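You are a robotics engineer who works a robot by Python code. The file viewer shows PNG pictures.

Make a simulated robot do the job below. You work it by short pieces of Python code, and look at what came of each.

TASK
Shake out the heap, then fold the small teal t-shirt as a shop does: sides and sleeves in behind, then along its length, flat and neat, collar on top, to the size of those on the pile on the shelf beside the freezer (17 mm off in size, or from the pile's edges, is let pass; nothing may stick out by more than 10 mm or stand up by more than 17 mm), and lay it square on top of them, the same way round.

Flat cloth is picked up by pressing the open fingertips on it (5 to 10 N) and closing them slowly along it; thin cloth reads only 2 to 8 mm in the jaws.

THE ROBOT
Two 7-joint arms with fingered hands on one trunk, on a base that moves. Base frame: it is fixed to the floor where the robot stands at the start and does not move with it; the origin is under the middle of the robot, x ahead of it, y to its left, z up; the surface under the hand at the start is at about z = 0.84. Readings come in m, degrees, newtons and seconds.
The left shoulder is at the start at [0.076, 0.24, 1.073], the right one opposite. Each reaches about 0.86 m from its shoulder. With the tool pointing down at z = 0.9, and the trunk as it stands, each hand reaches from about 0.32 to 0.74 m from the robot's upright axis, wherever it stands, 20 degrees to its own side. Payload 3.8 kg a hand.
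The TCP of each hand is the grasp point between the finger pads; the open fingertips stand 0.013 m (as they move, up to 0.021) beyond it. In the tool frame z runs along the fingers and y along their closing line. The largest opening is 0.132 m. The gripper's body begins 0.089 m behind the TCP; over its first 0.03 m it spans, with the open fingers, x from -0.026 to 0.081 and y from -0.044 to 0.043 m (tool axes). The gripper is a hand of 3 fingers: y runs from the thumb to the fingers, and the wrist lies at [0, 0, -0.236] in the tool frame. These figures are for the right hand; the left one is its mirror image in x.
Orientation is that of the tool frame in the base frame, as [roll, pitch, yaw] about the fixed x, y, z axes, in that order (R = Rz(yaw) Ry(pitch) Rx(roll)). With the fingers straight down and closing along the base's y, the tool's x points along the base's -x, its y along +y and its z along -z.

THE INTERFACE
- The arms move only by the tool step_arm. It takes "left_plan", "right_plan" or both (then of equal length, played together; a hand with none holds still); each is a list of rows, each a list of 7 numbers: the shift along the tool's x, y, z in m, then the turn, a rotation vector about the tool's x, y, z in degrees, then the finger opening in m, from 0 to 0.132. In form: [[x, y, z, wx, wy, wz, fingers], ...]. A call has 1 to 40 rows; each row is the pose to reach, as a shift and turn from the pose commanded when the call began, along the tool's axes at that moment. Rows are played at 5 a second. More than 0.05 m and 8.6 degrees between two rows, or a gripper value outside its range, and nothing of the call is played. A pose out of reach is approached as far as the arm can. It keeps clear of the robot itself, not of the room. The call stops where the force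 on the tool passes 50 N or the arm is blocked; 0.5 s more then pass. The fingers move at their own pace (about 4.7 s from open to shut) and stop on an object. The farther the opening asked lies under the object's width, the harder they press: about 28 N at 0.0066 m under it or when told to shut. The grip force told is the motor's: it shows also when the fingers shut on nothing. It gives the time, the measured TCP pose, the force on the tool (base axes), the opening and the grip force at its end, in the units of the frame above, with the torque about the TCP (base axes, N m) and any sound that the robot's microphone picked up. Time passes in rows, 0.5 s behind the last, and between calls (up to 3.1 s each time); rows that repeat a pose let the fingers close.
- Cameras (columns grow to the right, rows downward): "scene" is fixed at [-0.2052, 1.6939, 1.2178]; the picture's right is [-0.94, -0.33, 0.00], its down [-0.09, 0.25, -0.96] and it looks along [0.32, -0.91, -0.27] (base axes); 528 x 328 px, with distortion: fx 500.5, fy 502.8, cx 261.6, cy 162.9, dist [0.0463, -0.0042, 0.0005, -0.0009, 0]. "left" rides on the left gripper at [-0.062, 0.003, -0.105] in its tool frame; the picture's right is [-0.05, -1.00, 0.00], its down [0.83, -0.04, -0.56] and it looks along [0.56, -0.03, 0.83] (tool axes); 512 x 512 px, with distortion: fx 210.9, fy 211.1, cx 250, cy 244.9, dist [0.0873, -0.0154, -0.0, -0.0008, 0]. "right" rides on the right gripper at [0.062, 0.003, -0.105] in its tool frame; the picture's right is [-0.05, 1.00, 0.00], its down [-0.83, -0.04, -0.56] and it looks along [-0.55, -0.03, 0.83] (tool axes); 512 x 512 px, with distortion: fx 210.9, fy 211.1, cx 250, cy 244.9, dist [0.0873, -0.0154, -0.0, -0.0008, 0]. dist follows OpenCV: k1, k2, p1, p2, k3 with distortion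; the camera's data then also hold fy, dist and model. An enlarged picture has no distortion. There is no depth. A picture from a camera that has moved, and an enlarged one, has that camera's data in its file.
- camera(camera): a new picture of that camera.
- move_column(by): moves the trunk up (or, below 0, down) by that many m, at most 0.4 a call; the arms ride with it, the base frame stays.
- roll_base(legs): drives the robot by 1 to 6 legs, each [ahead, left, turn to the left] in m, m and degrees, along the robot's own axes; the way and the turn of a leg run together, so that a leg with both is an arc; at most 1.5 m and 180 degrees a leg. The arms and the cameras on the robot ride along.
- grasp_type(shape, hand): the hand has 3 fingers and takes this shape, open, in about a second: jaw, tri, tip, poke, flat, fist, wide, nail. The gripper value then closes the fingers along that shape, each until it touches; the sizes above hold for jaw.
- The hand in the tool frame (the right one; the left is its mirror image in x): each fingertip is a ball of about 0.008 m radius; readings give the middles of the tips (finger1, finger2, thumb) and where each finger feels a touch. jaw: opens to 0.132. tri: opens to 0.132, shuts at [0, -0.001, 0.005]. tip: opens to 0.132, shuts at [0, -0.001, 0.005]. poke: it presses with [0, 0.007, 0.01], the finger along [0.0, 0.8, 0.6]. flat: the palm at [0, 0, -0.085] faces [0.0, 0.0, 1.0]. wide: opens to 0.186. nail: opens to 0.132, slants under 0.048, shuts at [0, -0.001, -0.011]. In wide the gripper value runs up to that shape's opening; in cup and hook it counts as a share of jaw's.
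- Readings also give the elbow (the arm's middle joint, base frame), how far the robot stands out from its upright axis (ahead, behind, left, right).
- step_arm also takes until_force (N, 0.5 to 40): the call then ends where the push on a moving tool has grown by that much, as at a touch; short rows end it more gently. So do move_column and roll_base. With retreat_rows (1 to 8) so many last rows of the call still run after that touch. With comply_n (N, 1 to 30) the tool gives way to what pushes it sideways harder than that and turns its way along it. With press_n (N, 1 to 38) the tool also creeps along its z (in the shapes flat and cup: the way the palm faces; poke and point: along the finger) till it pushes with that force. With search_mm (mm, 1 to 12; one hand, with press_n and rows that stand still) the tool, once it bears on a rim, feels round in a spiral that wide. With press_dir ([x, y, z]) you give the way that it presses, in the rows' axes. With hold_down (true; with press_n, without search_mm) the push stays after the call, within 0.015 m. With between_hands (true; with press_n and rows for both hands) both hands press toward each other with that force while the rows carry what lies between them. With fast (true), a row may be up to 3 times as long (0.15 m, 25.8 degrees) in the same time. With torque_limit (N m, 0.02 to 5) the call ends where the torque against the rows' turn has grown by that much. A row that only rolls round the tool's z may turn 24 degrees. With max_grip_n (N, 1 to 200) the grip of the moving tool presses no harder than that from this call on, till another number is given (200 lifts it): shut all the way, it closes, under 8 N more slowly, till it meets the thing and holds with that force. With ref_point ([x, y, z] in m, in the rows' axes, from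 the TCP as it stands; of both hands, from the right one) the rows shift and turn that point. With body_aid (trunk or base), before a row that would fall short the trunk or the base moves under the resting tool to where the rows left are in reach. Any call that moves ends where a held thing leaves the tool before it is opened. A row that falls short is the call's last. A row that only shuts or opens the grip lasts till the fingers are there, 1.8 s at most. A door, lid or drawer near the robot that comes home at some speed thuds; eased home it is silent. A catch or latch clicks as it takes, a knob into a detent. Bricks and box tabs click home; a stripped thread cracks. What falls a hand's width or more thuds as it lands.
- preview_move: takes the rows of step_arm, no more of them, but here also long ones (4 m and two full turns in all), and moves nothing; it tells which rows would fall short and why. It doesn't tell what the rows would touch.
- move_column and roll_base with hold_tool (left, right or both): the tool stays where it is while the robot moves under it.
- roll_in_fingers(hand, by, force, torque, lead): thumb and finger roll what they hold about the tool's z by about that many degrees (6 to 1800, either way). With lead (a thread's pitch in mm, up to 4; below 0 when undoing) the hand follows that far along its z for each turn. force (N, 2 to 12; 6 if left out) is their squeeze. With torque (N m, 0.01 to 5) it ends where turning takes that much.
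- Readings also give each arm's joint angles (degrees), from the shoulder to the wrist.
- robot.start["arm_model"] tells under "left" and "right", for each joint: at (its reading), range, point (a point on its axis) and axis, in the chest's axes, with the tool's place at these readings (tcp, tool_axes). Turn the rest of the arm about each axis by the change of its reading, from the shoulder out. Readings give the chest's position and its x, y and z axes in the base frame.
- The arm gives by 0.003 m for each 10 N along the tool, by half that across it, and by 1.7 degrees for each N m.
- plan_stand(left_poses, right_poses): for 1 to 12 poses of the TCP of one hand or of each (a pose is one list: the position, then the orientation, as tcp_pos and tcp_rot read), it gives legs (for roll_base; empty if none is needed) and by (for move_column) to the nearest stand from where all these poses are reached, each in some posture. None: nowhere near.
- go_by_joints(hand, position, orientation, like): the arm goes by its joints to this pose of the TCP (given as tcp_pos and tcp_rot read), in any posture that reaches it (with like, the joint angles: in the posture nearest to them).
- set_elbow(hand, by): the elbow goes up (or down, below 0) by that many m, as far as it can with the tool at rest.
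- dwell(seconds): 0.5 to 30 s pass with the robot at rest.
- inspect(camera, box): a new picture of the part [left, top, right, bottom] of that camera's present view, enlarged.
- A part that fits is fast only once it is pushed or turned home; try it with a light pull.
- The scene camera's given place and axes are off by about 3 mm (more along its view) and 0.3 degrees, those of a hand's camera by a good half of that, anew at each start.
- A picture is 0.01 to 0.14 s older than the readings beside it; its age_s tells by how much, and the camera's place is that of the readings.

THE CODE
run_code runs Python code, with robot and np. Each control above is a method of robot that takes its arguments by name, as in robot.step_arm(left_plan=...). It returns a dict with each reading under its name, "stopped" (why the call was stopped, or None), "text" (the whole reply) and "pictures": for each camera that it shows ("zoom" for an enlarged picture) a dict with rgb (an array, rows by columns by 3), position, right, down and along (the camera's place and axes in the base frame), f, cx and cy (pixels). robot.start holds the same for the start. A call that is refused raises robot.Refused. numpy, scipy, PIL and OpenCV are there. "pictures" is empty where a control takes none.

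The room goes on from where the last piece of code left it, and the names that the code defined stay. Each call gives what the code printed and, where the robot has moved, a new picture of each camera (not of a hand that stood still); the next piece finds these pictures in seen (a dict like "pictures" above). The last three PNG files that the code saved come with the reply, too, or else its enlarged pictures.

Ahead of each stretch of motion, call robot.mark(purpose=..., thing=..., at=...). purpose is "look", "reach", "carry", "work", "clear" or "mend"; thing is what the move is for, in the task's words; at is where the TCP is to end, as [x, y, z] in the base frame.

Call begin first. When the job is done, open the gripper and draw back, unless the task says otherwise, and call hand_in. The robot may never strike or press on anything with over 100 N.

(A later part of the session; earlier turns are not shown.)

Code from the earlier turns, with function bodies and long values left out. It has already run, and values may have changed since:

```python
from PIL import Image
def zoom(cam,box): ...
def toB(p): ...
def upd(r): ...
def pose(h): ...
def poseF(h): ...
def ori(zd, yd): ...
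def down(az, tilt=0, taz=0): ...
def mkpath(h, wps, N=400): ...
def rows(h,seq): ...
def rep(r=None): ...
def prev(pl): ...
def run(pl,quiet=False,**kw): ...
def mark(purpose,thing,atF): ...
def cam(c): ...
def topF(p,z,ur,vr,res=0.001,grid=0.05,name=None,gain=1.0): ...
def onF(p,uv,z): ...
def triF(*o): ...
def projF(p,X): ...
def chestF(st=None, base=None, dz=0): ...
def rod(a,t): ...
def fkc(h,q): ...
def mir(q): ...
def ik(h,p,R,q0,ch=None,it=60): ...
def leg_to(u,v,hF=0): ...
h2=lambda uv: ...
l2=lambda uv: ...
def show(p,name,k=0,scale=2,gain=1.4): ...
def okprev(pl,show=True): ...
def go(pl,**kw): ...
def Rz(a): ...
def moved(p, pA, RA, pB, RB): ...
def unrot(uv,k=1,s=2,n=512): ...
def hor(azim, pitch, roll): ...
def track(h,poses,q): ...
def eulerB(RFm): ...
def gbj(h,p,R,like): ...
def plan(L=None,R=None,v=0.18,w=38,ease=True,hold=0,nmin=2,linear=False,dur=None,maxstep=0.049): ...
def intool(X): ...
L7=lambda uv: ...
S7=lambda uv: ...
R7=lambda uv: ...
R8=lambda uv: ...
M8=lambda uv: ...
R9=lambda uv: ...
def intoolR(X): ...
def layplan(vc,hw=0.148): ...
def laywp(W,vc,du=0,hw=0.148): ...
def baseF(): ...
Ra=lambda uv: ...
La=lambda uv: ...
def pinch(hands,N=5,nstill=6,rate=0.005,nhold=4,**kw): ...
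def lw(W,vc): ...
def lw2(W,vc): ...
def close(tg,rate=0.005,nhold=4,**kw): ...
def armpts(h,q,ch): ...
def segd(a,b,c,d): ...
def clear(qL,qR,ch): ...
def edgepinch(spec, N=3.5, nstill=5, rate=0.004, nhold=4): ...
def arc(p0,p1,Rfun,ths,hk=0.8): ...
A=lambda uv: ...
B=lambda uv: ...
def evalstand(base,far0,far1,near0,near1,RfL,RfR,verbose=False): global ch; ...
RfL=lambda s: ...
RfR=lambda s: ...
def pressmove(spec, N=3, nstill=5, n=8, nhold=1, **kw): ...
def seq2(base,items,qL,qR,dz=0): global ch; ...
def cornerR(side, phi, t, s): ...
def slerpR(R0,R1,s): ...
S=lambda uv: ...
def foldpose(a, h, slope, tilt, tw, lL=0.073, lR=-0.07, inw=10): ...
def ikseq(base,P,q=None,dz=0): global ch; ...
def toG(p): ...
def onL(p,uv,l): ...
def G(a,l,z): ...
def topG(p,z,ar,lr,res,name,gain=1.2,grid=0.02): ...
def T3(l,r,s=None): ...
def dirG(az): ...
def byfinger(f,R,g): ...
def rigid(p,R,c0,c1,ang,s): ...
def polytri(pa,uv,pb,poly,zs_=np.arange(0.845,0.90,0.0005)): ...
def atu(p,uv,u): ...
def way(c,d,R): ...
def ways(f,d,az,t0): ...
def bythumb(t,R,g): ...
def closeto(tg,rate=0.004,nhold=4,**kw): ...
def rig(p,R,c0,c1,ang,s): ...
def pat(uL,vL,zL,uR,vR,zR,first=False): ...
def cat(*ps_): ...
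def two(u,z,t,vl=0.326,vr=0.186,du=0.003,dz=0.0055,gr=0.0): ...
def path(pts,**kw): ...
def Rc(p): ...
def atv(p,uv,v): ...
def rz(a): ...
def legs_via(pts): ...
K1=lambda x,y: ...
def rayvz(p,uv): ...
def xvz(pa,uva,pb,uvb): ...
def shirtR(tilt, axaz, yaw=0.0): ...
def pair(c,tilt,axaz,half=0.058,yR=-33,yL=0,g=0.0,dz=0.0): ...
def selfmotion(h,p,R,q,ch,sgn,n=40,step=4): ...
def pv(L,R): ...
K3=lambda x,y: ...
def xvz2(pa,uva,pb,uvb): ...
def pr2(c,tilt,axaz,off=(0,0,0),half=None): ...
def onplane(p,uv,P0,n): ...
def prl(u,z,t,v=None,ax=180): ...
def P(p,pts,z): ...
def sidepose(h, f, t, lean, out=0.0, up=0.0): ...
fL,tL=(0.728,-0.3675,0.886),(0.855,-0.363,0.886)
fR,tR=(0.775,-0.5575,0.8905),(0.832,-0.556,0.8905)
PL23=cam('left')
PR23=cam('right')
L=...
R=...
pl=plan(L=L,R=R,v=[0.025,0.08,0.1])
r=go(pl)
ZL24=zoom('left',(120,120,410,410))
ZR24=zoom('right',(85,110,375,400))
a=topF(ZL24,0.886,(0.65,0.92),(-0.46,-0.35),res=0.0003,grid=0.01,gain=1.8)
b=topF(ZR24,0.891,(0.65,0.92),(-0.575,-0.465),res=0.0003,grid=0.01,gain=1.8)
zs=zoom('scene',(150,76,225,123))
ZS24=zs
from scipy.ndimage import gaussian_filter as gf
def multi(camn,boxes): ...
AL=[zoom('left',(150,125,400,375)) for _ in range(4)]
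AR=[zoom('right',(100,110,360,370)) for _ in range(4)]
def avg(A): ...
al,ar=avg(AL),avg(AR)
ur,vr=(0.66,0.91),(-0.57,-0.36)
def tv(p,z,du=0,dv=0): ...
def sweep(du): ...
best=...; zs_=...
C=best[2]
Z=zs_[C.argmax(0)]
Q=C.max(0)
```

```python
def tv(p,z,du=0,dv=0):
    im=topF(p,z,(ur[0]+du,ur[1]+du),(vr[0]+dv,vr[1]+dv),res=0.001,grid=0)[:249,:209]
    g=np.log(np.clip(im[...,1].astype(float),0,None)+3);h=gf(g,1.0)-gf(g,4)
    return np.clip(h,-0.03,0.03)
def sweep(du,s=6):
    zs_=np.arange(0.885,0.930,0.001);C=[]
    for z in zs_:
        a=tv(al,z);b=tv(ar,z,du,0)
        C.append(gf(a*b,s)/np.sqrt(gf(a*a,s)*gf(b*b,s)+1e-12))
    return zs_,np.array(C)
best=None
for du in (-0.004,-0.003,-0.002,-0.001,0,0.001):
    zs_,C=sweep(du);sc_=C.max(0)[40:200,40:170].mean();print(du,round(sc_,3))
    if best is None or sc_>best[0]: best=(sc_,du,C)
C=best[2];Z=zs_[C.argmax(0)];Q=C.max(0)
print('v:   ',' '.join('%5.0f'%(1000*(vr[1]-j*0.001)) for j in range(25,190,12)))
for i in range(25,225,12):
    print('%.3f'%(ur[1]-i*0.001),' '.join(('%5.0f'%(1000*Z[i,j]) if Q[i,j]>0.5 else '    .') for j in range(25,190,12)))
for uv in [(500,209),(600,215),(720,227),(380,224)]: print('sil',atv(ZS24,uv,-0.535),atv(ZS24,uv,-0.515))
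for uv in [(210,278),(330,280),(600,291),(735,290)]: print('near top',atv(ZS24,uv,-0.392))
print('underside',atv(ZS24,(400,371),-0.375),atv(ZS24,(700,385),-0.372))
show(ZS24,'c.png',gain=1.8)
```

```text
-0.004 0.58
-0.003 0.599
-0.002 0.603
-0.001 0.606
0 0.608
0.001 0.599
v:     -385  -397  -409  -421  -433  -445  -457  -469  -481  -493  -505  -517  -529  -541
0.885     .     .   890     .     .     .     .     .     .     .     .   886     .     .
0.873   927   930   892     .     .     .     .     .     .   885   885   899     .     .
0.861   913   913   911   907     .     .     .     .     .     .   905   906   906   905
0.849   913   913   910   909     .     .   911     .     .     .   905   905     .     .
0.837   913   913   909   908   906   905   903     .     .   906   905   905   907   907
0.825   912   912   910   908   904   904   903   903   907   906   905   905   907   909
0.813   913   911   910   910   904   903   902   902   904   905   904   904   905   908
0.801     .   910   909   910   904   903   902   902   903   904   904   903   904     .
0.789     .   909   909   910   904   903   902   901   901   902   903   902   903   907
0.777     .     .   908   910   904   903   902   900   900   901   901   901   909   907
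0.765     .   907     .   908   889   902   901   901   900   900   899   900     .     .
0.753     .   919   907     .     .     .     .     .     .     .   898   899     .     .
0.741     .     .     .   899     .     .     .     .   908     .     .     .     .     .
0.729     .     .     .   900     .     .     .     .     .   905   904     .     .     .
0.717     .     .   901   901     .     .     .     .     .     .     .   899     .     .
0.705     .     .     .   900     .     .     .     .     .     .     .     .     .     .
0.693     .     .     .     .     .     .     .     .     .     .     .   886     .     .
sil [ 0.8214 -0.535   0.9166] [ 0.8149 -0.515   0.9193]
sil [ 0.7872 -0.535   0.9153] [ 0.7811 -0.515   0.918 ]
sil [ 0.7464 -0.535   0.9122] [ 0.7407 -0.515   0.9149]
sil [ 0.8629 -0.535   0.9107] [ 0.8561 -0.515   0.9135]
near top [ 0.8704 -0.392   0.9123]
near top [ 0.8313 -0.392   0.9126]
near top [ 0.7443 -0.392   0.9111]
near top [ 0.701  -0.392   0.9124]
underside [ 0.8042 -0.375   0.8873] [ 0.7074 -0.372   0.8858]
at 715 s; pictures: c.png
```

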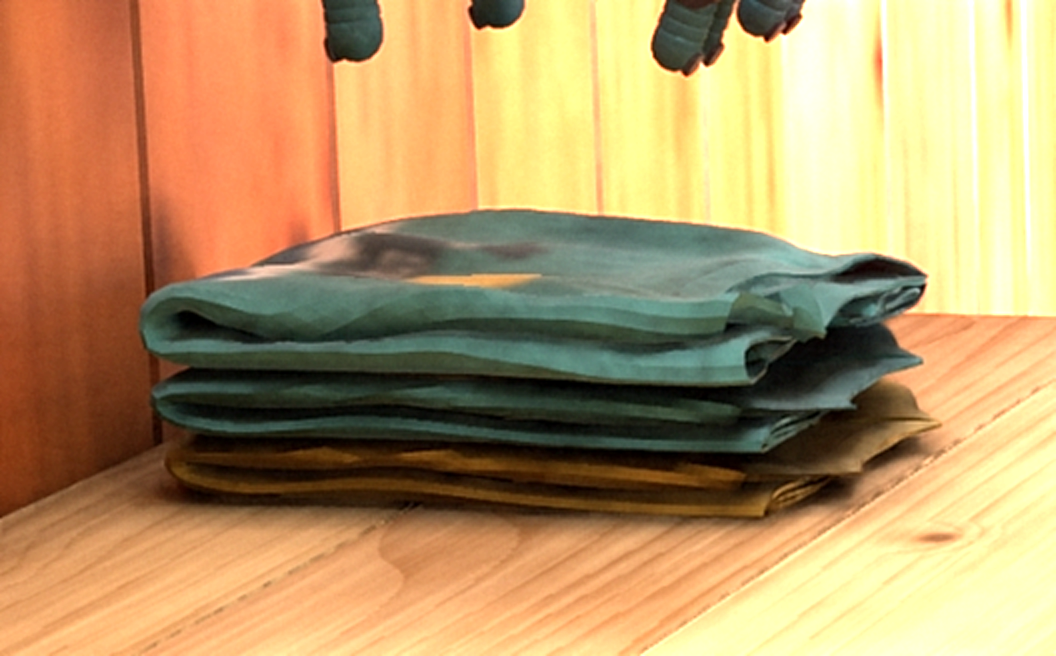

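```python
mark('clear','folded t-shirt on the pile',[0.62,-0.464,1.04])
L=[(np.array([0.72,-0.36,1.02]),down(180,5,0),0.11),(np.array([0.63,-0.28,1.04]),down(180,12,0),0.13)]
R=[(np.array([0.72,-0.57,1.025]),down(180,5,0),0.10),(np.array([0.63,-0.65,1.04]),down(180,12,0),0.13)]
pl=plan(L=L,R=R,v=0.14)
r=go(pl)
PL25=cam('left');PR25=cam('right')
Image.fromarray(np.clip(np.hstack([PL25['rgb'],PR25['rgb']])*1.6,0,255).astype(np.uint8)).resize((1536,768),Image.BICUBIC).save('b.png')
zs=zoom('scene',(150,76,225,123));ZS25=zs;show(zs,'c.png',gain=1.8)
print(np.abs(ZS25['rgb'][100:270,60:480].astype(float)-ZS24['rgb'][100:270,60:480].astype(float)).mean())
```

```text
left F [ 0.6303 -0.2789  1.0403] z [ 0.2  -0.   -0.98] y [-0.98  0.01 -0.2 ] w 0.1299 ff 0.1 f [0.2, -0.4, 0.4] q [151.6, 80.0, -96.1, 123.9, -67.1, 83.8, 71.1]
right F [ 0.6291 -0.6496  1.0403] z [ 0.21 -0.   -0.98] y [-0.98  0.   -0.21] w 0.1295 ff 0.1 f [0.3, -1.2, -0.2] q [143.9, 84.5, -86.9, 125.6, 111.3, -88.7, -108.3]
stopped: None t 718.0
5.6109663865546215
at 718 s; pictures: scene, right, left, b.png, c.png
```

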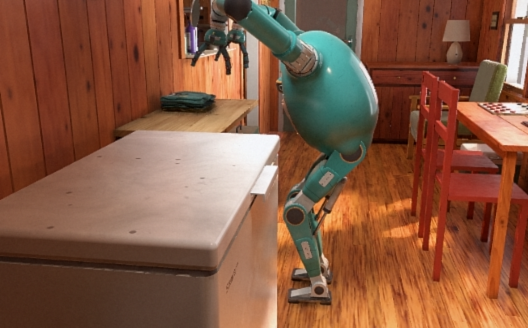

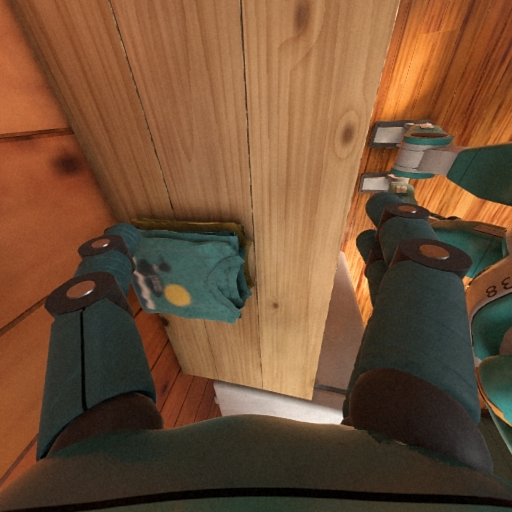

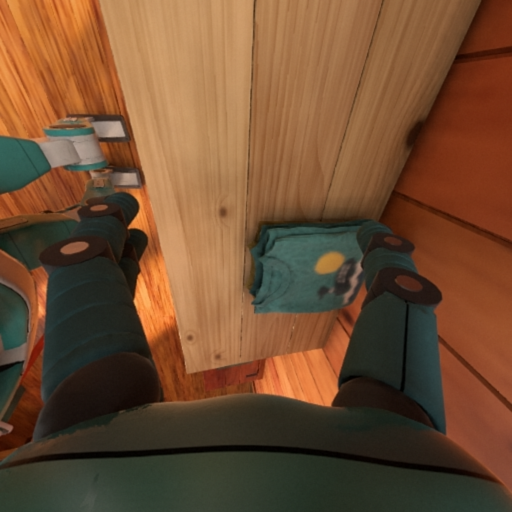

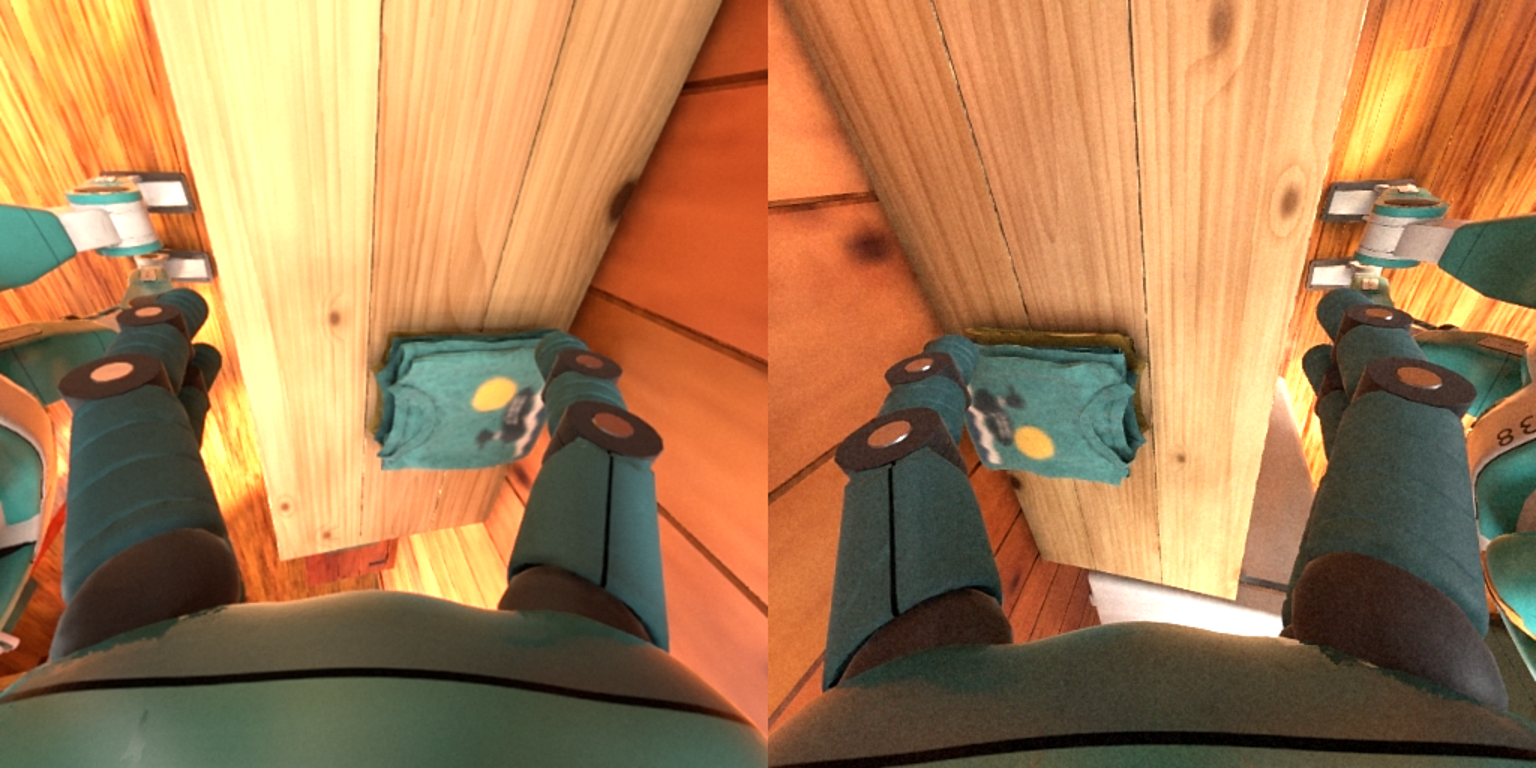

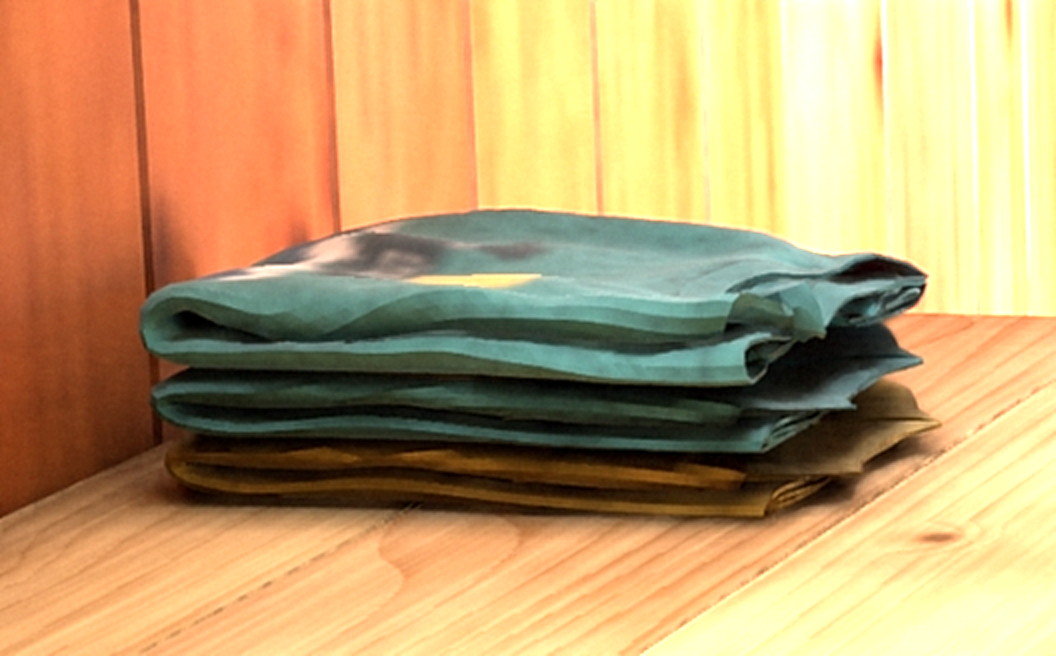

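Request:
hand_in()

```text
Handed in.
```

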